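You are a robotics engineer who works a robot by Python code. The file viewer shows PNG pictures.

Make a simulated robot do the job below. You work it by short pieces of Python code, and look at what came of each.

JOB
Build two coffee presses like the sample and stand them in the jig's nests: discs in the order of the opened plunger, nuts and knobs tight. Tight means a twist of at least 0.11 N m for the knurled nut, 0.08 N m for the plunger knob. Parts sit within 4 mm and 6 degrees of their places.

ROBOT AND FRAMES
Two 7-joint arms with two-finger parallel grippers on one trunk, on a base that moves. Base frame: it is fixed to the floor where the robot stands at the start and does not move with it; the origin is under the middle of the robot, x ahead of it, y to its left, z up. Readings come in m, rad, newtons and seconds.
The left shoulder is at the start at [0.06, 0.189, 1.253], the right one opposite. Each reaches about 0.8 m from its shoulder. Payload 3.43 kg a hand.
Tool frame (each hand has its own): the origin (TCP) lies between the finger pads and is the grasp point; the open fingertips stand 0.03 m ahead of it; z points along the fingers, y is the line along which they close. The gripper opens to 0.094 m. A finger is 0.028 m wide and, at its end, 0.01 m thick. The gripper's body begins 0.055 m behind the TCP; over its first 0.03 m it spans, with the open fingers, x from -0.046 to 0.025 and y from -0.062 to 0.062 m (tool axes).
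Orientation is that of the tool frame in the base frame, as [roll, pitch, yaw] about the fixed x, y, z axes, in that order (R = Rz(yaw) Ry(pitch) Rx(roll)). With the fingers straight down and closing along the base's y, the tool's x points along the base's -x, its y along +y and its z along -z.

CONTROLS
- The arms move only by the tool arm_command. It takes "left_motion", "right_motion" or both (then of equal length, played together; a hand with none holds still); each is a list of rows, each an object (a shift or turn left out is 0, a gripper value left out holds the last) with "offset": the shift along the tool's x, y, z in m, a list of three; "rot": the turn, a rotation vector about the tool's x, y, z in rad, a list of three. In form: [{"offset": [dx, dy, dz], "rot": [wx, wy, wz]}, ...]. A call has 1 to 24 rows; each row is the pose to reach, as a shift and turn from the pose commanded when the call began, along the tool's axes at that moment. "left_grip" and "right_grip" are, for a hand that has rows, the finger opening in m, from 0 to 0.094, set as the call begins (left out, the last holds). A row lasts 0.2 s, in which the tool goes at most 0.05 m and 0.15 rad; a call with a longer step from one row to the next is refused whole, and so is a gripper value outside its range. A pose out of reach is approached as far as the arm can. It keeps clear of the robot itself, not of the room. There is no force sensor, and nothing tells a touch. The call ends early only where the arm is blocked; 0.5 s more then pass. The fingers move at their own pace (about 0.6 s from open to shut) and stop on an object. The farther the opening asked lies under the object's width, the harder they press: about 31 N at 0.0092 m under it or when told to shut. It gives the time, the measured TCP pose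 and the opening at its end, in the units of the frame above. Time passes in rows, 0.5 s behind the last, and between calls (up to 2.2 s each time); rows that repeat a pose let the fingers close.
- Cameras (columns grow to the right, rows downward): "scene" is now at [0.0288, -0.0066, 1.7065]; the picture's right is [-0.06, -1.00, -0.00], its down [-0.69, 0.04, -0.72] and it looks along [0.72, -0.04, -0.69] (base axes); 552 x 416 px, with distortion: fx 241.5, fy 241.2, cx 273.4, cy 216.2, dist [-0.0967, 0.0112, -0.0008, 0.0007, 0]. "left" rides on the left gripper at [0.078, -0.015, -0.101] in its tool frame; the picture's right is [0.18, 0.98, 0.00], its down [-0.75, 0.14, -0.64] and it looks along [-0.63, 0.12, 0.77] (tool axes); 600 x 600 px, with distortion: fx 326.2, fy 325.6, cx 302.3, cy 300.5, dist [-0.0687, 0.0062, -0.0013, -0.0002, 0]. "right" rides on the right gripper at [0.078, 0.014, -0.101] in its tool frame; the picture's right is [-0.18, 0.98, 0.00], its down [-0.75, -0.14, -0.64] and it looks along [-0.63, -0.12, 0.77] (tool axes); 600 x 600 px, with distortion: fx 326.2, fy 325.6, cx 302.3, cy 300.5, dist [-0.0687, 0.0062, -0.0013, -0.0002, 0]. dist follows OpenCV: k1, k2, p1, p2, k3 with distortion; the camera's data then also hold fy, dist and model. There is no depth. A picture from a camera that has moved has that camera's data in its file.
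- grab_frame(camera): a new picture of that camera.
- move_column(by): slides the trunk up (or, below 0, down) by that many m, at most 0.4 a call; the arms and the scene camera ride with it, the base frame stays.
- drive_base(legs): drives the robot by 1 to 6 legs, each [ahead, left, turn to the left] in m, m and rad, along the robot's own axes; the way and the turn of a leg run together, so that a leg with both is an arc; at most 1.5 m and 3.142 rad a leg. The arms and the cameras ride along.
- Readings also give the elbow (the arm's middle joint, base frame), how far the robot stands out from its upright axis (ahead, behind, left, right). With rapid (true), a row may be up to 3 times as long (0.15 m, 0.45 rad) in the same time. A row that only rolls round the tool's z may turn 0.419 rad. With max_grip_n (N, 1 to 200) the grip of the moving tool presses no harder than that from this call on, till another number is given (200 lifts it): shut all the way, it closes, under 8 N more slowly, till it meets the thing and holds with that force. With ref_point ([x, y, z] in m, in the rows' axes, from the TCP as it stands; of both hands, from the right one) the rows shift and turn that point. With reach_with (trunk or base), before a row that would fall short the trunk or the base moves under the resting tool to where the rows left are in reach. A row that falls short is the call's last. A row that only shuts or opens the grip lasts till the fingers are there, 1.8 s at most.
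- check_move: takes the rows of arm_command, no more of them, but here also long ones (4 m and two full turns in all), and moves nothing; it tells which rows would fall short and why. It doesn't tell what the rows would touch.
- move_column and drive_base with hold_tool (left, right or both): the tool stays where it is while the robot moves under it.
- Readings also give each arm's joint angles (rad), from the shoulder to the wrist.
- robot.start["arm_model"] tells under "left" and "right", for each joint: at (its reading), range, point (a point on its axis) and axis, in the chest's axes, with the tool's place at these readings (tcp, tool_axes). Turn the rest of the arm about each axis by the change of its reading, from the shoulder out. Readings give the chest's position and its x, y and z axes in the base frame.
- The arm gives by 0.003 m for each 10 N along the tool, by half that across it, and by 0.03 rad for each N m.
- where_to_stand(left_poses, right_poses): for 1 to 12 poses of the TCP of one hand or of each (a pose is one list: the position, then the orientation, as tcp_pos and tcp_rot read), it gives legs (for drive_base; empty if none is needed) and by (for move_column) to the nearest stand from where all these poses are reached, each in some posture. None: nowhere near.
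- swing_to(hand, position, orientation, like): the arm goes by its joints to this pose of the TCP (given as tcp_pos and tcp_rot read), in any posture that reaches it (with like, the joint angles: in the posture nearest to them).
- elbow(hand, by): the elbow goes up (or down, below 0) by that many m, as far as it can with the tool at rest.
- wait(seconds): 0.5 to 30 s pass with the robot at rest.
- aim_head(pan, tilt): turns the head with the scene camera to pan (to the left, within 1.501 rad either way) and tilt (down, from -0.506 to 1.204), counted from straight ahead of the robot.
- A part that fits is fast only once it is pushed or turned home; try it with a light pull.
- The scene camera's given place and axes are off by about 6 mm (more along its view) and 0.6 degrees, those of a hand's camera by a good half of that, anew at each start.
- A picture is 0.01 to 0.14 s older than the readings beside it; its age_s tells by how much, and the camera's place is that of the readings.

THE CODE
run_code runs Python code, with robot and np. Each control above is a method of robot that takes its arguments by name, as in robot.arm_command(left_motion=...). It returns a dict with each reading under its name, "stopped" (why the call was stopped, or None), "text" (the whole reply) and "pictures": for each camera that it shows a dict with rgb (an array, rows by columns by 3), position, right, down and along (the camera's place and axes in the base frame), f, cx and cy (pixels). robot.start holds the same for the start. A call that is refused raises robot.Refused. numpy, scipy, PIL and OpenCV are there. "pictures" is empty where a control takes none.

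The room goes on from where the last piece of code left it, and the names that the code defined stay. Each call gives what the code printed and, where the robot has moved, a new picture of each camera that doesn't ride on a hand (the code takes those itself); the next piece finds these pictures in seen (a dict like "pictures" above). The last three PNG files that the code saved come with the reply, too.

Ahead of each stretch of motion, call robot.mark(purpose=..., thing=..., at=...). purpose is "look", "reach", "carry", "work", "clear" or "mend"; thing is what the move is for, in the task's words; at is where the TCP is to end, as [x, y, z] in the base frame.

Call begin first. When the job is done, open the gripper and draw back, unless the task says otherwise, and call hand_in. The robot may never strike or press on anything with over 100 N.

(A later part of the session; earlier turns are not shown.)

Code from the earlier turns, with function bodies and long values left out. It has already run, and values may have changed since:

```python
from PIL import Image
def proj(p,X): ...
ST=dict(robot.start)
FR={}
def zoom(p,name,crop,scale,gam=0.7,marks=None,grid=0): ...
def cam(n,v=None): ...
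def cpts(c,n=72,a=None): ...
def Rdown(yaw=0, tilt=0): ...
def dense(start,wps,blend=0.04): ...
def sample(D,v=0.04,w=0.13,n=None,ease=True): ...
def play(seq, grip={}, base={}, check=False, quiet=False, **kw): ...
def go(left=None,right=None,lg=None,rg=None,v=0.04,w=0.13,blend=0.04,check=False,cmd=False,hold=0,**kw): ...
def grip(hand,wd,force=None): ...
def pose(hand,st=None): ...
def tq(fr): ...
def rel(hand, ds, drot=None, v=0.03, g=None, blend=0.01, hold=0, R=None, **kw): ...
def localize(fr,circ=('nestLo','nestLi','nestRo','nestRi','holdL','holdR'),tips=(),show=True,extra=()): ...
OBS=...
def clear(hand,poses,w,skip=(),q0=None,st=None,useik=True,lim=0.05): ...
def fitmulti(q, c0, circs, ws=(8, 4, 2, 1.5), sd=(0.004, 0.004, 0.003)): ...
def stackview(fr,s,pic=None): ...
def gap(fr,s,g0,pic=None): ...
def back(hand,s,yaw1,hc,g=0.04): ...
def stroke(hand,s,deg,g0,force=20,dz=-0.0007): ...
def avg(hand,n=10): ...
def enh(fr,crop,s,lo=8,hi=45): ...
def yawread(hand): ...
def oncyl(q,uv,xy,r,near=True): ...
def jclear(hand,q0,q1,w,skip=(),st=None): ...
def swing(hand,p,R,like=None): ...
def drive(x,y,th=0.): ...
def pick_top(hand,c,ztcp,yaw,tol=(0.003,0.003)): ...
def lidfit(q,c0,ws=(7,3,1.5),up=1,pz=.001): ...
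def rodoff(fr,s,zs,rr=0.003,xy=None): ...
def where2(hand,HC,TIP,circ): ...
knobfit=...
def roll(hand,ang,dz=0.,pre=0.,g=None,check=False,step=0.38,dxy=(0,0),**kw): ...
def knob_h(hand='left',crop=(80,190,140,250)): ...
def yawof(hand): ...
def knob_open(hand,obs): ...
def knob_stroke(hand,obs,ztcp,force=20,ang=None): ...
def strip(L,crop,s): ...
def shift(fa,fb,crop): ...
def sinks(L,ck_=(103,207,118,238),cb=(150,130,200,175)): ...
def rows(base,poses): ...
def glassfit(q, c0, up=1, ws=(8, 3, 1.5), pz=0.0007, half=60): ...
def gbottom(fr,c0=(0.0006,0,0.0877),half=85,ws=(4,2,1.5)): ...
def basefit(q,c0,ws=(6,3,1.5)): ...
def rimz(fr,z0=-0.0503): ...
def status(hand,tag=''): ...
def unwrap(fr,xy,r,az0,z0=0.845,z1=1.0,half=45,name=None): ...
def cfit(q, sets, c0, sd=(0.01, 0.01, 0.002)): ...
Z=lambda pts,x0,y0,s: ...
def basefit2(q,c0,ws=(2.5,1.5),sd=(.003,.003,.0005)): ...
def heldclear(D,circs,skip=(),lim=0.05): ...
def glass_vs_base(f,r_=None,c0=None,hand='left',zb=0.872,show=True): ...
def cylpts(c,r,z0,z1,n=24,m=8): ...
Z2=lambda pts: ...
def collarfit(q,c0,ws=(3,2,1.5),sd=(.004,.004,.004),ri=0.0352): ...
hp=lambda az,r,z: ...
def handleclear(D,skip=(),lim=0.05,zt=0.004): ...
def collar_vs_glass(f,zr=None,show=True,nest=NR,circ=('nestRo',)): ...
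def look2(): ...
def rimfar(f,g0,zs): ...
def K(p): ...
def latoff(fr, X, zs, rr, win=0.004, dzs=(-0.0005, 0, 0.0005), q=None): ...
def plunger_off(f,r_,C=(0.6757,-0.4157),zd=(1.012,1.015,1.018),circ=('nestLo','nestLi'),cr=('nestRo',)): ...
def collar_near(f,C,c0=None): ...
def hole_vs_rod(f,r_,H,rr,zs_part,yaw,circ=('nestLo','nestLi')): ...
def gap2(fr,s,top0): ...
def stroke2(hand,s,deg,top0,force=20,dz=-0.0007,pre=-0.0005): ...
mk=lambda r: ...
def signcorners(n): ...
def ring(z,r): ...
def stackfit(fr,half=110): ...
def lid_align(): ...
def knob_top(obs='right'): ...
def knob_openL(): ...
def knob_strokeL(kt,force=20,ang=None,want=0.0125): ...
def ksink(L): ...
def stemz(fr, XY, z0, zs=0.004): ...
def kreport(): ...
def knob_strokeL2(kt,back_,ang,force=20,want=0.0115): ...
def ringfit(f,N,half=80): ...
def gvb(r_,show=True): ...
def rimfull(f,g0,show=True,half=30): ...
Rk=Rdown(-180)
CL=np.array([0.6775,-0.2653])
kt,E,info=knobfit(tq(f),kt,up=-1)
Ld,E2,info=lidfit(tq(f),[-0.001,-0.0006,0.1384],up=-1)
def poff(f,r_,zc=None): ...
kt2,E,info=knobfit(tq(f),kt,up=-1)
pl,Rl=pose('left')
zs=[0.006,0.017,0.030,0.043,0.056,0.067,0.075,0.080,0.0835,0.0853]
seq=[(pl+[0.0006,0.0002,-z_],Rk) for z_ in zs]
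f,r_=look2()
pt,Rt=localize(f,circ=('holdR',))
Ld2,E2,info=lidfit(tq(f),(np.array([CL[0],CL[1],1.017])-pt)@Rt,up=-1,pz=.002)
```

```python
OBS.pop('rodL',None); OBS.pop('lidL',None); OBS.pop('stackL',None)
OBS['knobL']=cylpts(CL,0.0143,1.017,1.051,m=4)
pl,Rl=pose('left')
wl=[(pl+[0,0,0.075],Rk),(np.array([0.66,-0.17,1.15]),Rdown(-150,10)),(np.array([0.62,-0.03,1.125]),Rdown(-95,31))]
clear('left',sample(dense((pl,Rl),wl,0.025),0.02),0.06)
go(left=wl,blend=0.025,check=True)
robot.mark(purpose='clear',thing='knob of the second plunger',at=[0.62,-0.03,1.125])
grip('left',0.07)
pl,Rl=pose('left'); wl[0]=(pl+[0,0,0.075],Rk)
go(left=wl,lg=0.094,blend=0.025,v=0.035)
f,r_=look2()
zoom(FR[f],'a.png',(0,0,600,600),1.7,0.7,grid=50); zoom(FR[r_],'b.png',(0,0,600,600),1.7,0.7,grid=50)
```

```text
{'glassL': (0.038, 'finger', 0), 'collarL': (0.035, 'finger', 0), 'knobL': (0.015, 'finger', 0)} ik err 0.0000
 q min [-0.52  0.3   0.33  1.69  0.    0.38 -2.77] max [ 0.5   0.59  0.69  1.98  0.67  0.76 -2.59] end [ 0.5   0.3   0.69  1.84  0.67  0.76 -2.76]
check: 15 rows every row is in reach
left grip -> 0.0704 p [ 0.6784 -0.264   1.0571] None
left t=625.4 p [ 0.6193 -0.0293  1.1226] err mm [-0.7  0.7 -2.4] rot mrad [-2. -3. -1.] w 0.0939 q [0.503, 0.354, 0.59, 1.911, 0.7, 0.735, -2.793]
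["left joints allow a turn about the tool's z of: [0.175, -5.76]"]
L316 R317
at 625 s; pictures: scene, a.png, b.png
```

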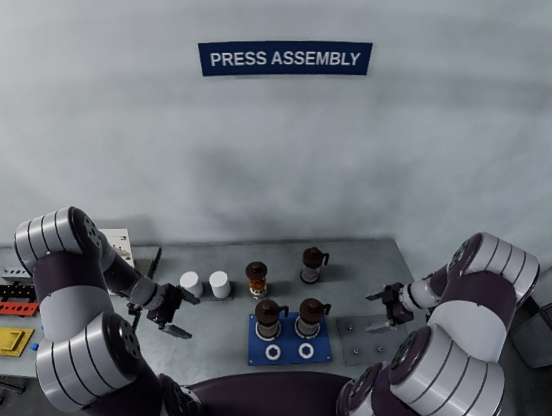

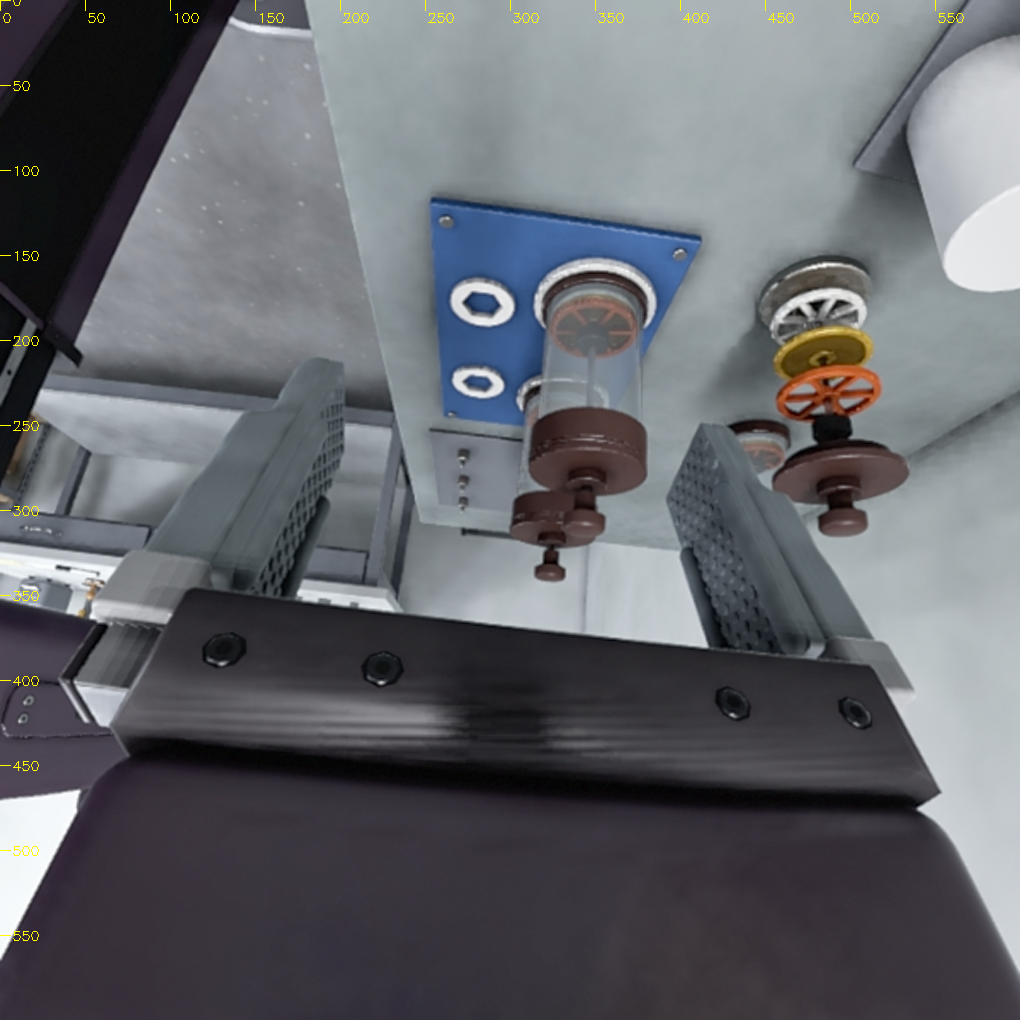

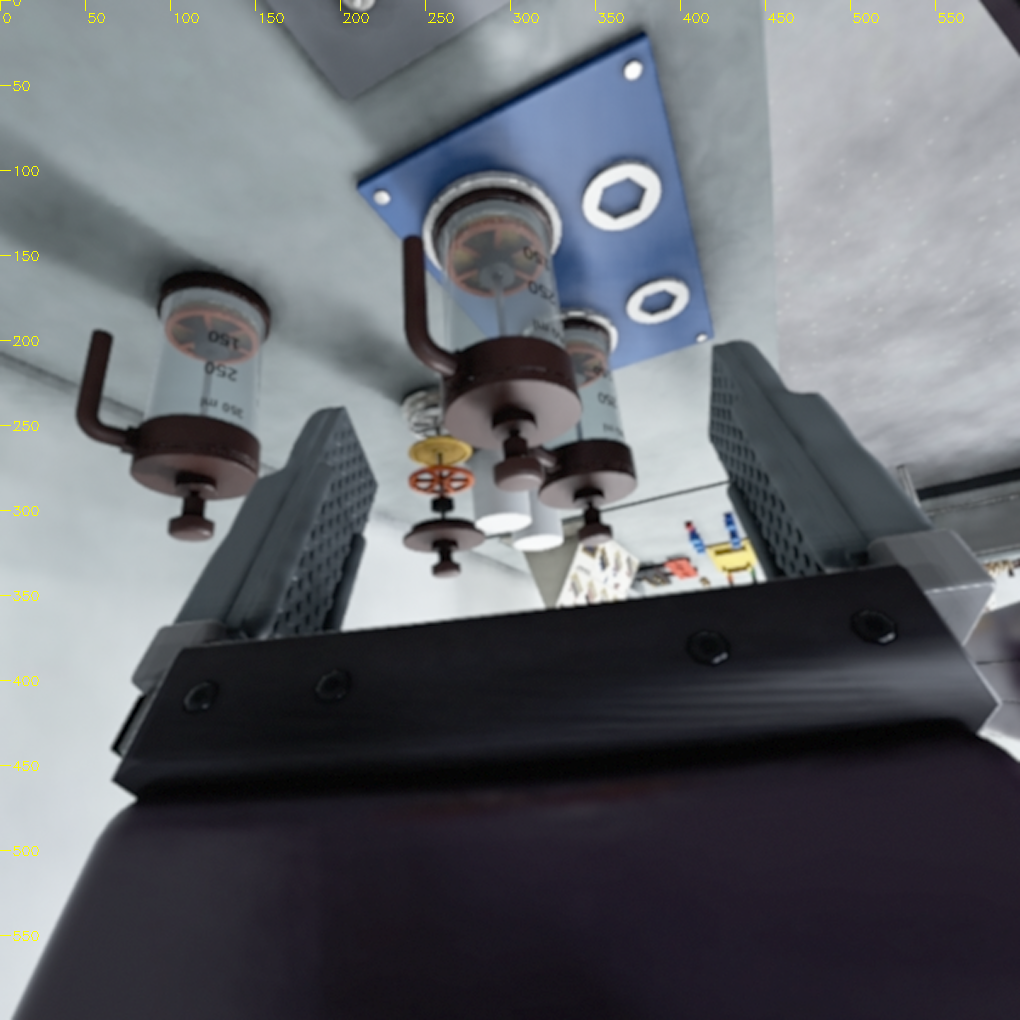

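```python
localize(f,circ=('holdL','holdR','nestLo')); localize(r_,circ=('nestRo','holdR','holdL'))
def model(c,dz=0):
    return [[c[0],c[1],0.872+dz,.0414],[c[0],c[1],0.979+dz,.0416],[c[0],c[1],1.0086+dz,.0419],[c[0],c[1],1.017+dz,.012],[c[0],c[1],1.0495+dz,.0143],[c[0],c[1],0.888+dz,.033]]
def flip(im,name): Image.fromarray(np.ascontiguousarray(im[::-1,::-1])).save(name)
q=cam(f); mk=[proj(q,cpts(c,24)) for c in model(CL)]+[(proj(q,cpts(c,24)),(0,255,255)) for c in model((0.6757,-0.4157))[1:5]]
flip(zoom(FR[f],None,(290,140,400,350),5,0.7,marks=mk),'a.png')
q=cam(r_)
# fit the sample's place from its knob and base
cs,E,info=fitmulti(q,[0.904,-0.460,0.971],[(0,.0416,'near',50,1,None,5),(0.0296,.0419,'far',70,1,None,5),(0.0705,.0143,'far',70,1,None,5),(-0.121,.0414,'near',60,1,None,5)],ws=(5,3,1.5),sd=(.004,.004,.002)); print('sample',cs,info)
for nm,c in (('R',(0.6757,-0.4157)),):
    c1,E,info=fitmulti(q,[c[0],c[1],0.979],[(0,.0416,'near',40,1,None,5),(0.0296,.0419,'far',70,1,None,5),(0.0705,.0143,'far',70,1,None,5),(-0.107,.0414,'near',60,0,None,5)],ws=(3,1.5),sd=(.002,.002,.002)); print(nm,c1,info)
mk=[proj(q,cpts(c,24)) for c in model(CL)[1:5]]+[(proj(q,cpts(c,24)),(0,255,255)) for c in model((0.6757,-0.4157))]+[(proj(q,cpts(c,24)),(255,0,0)) for c in model(cs,cs[2]-0.979)]
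flip(zoom(FR[r_],None,(30,90,400,340),3.8,0.7,marks=mk),'b.png')
sc=dict(robot.grab_frame(camera='scene')['pictures']['scene'])
ims=[sc['rgb'].astype(float)]+[robot.grab_frame(camera='scene')['pictures']['scene']['rgb'].astype(float) for i in range(7)]
sc['rgb']=np.mean(ims,0).round().astype(np.uint8)
zoom(sc,'c.png',(160,230,420,380),5,0.65)
print({k:ST[k] for k in ST if 'width' in k})
```

```text
L316 loc: screws 2 [-0.3 -0.1  0.   0.5] edges [33, 33, 11] corr [ 0.9  0.7  0.4 -2.9  4.5  2.7]
R317 loc: screws 2 [-0.1 -0.1 -0.4 -0.4] edges [10, 33, 33] corr [-0.1 -0.6 -1.1  2.9 -0.3  3.7]
sample [ 0.9027 -0.4636  0.9726] [(33, -0.21), (25, -0.57), (33, 0.22), (31, 0.08)]
R [ 0.6758 -0.4176  0.9799] [(32, 0.05), (7, -0.37), (21, 0.17), (9, -0.12)]
{'left_gripper_width': 0.0939, 'right_gripper_width': 0.094}
at 625 s; pictures: a.png, b.png, c.png
```

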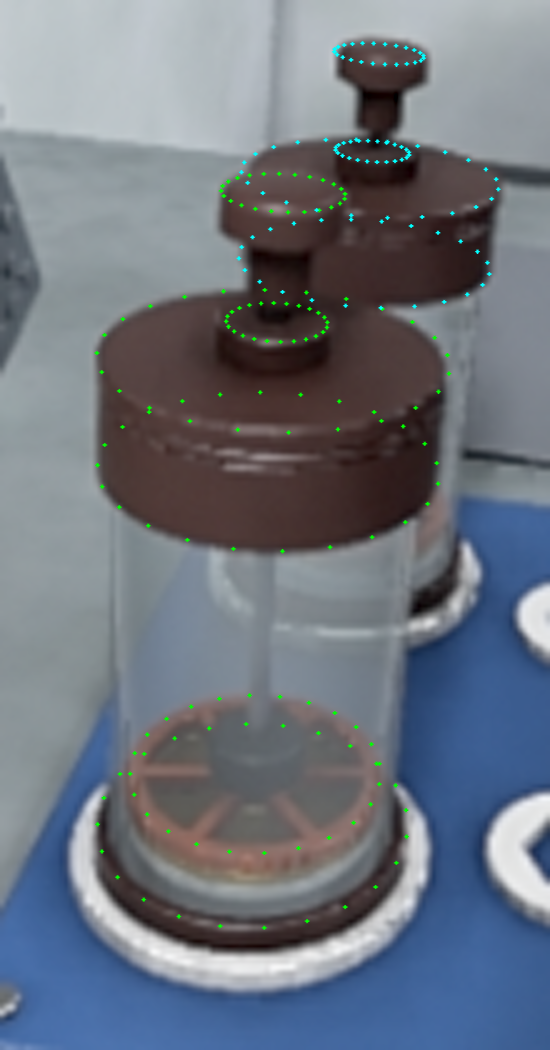

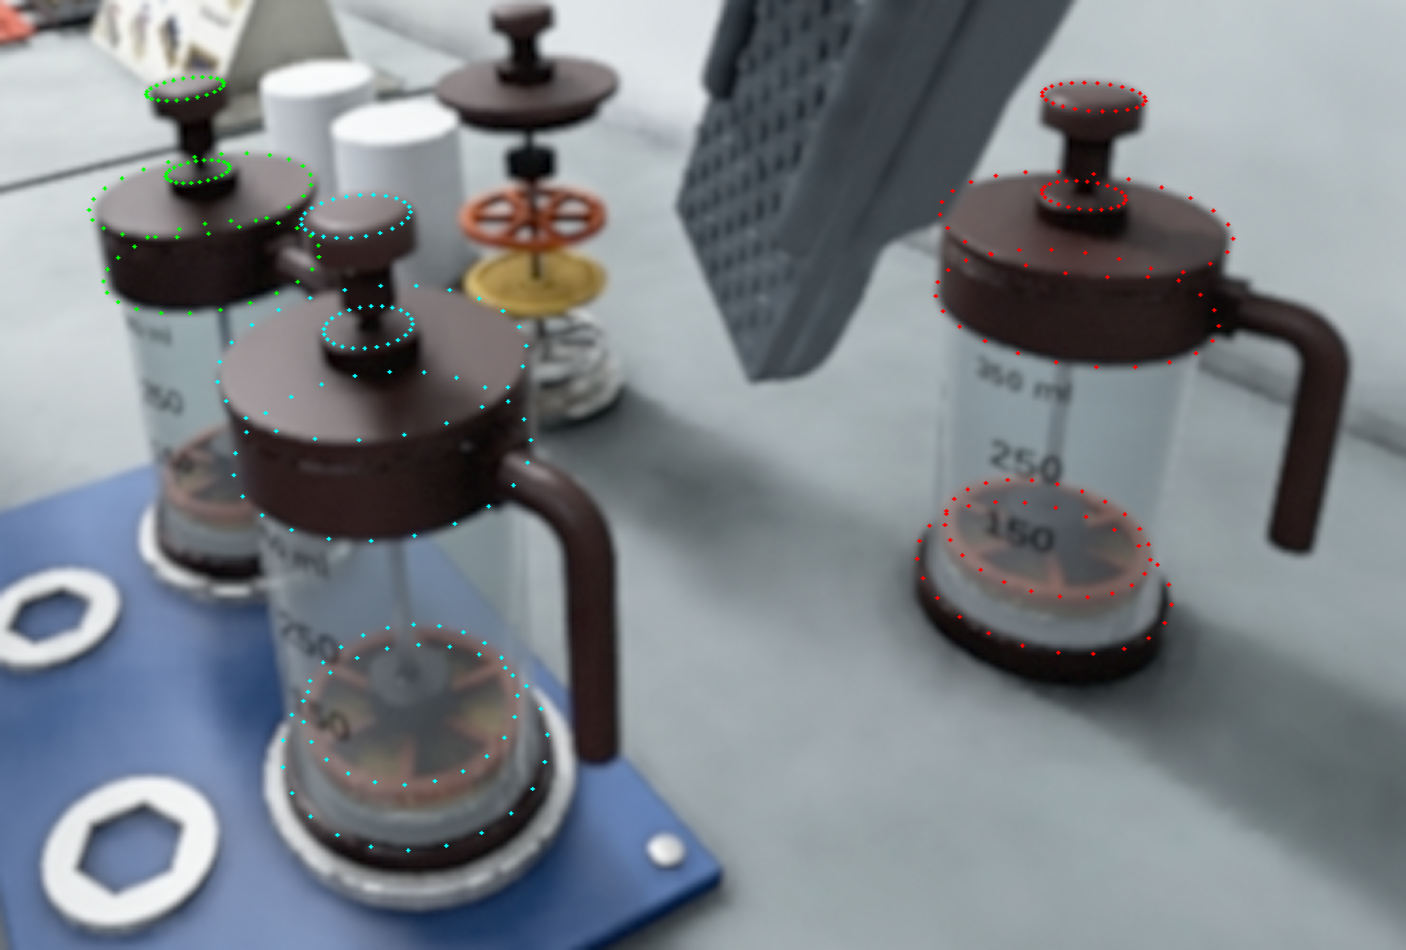

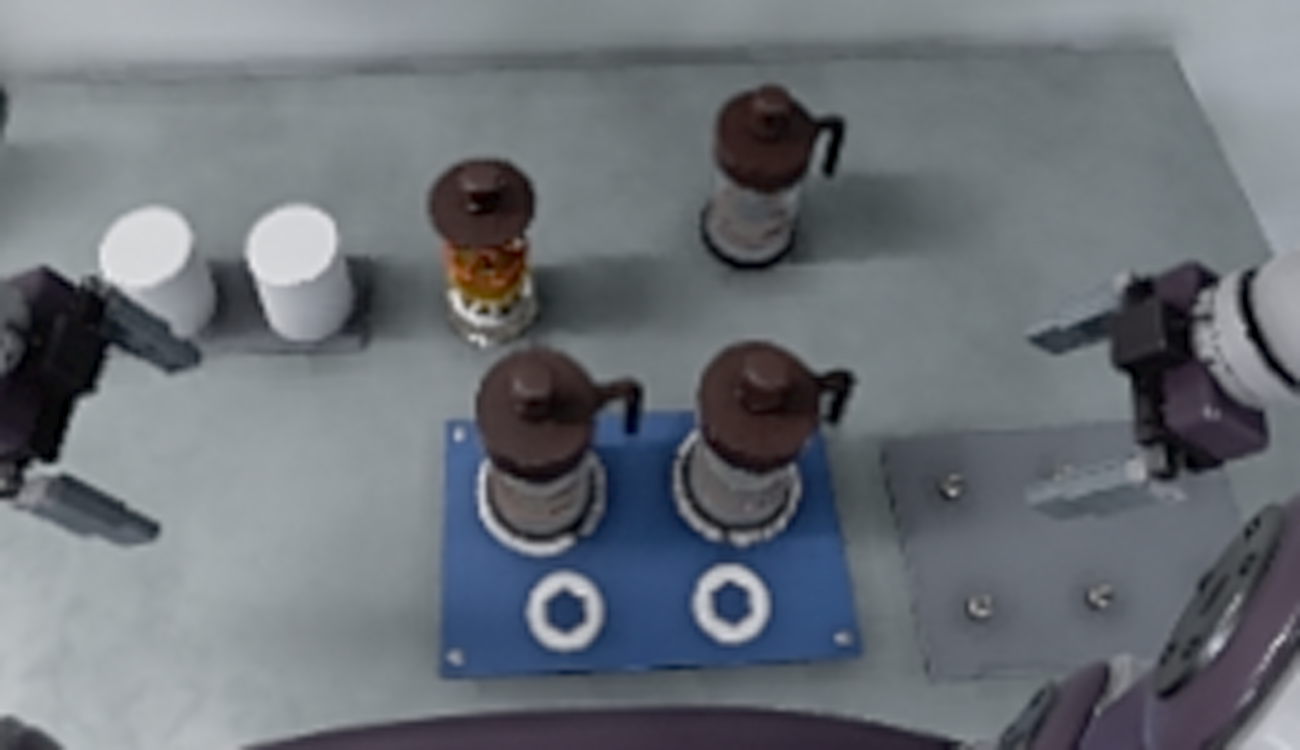

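Request:
hand_in()

```text
Handed in.
```

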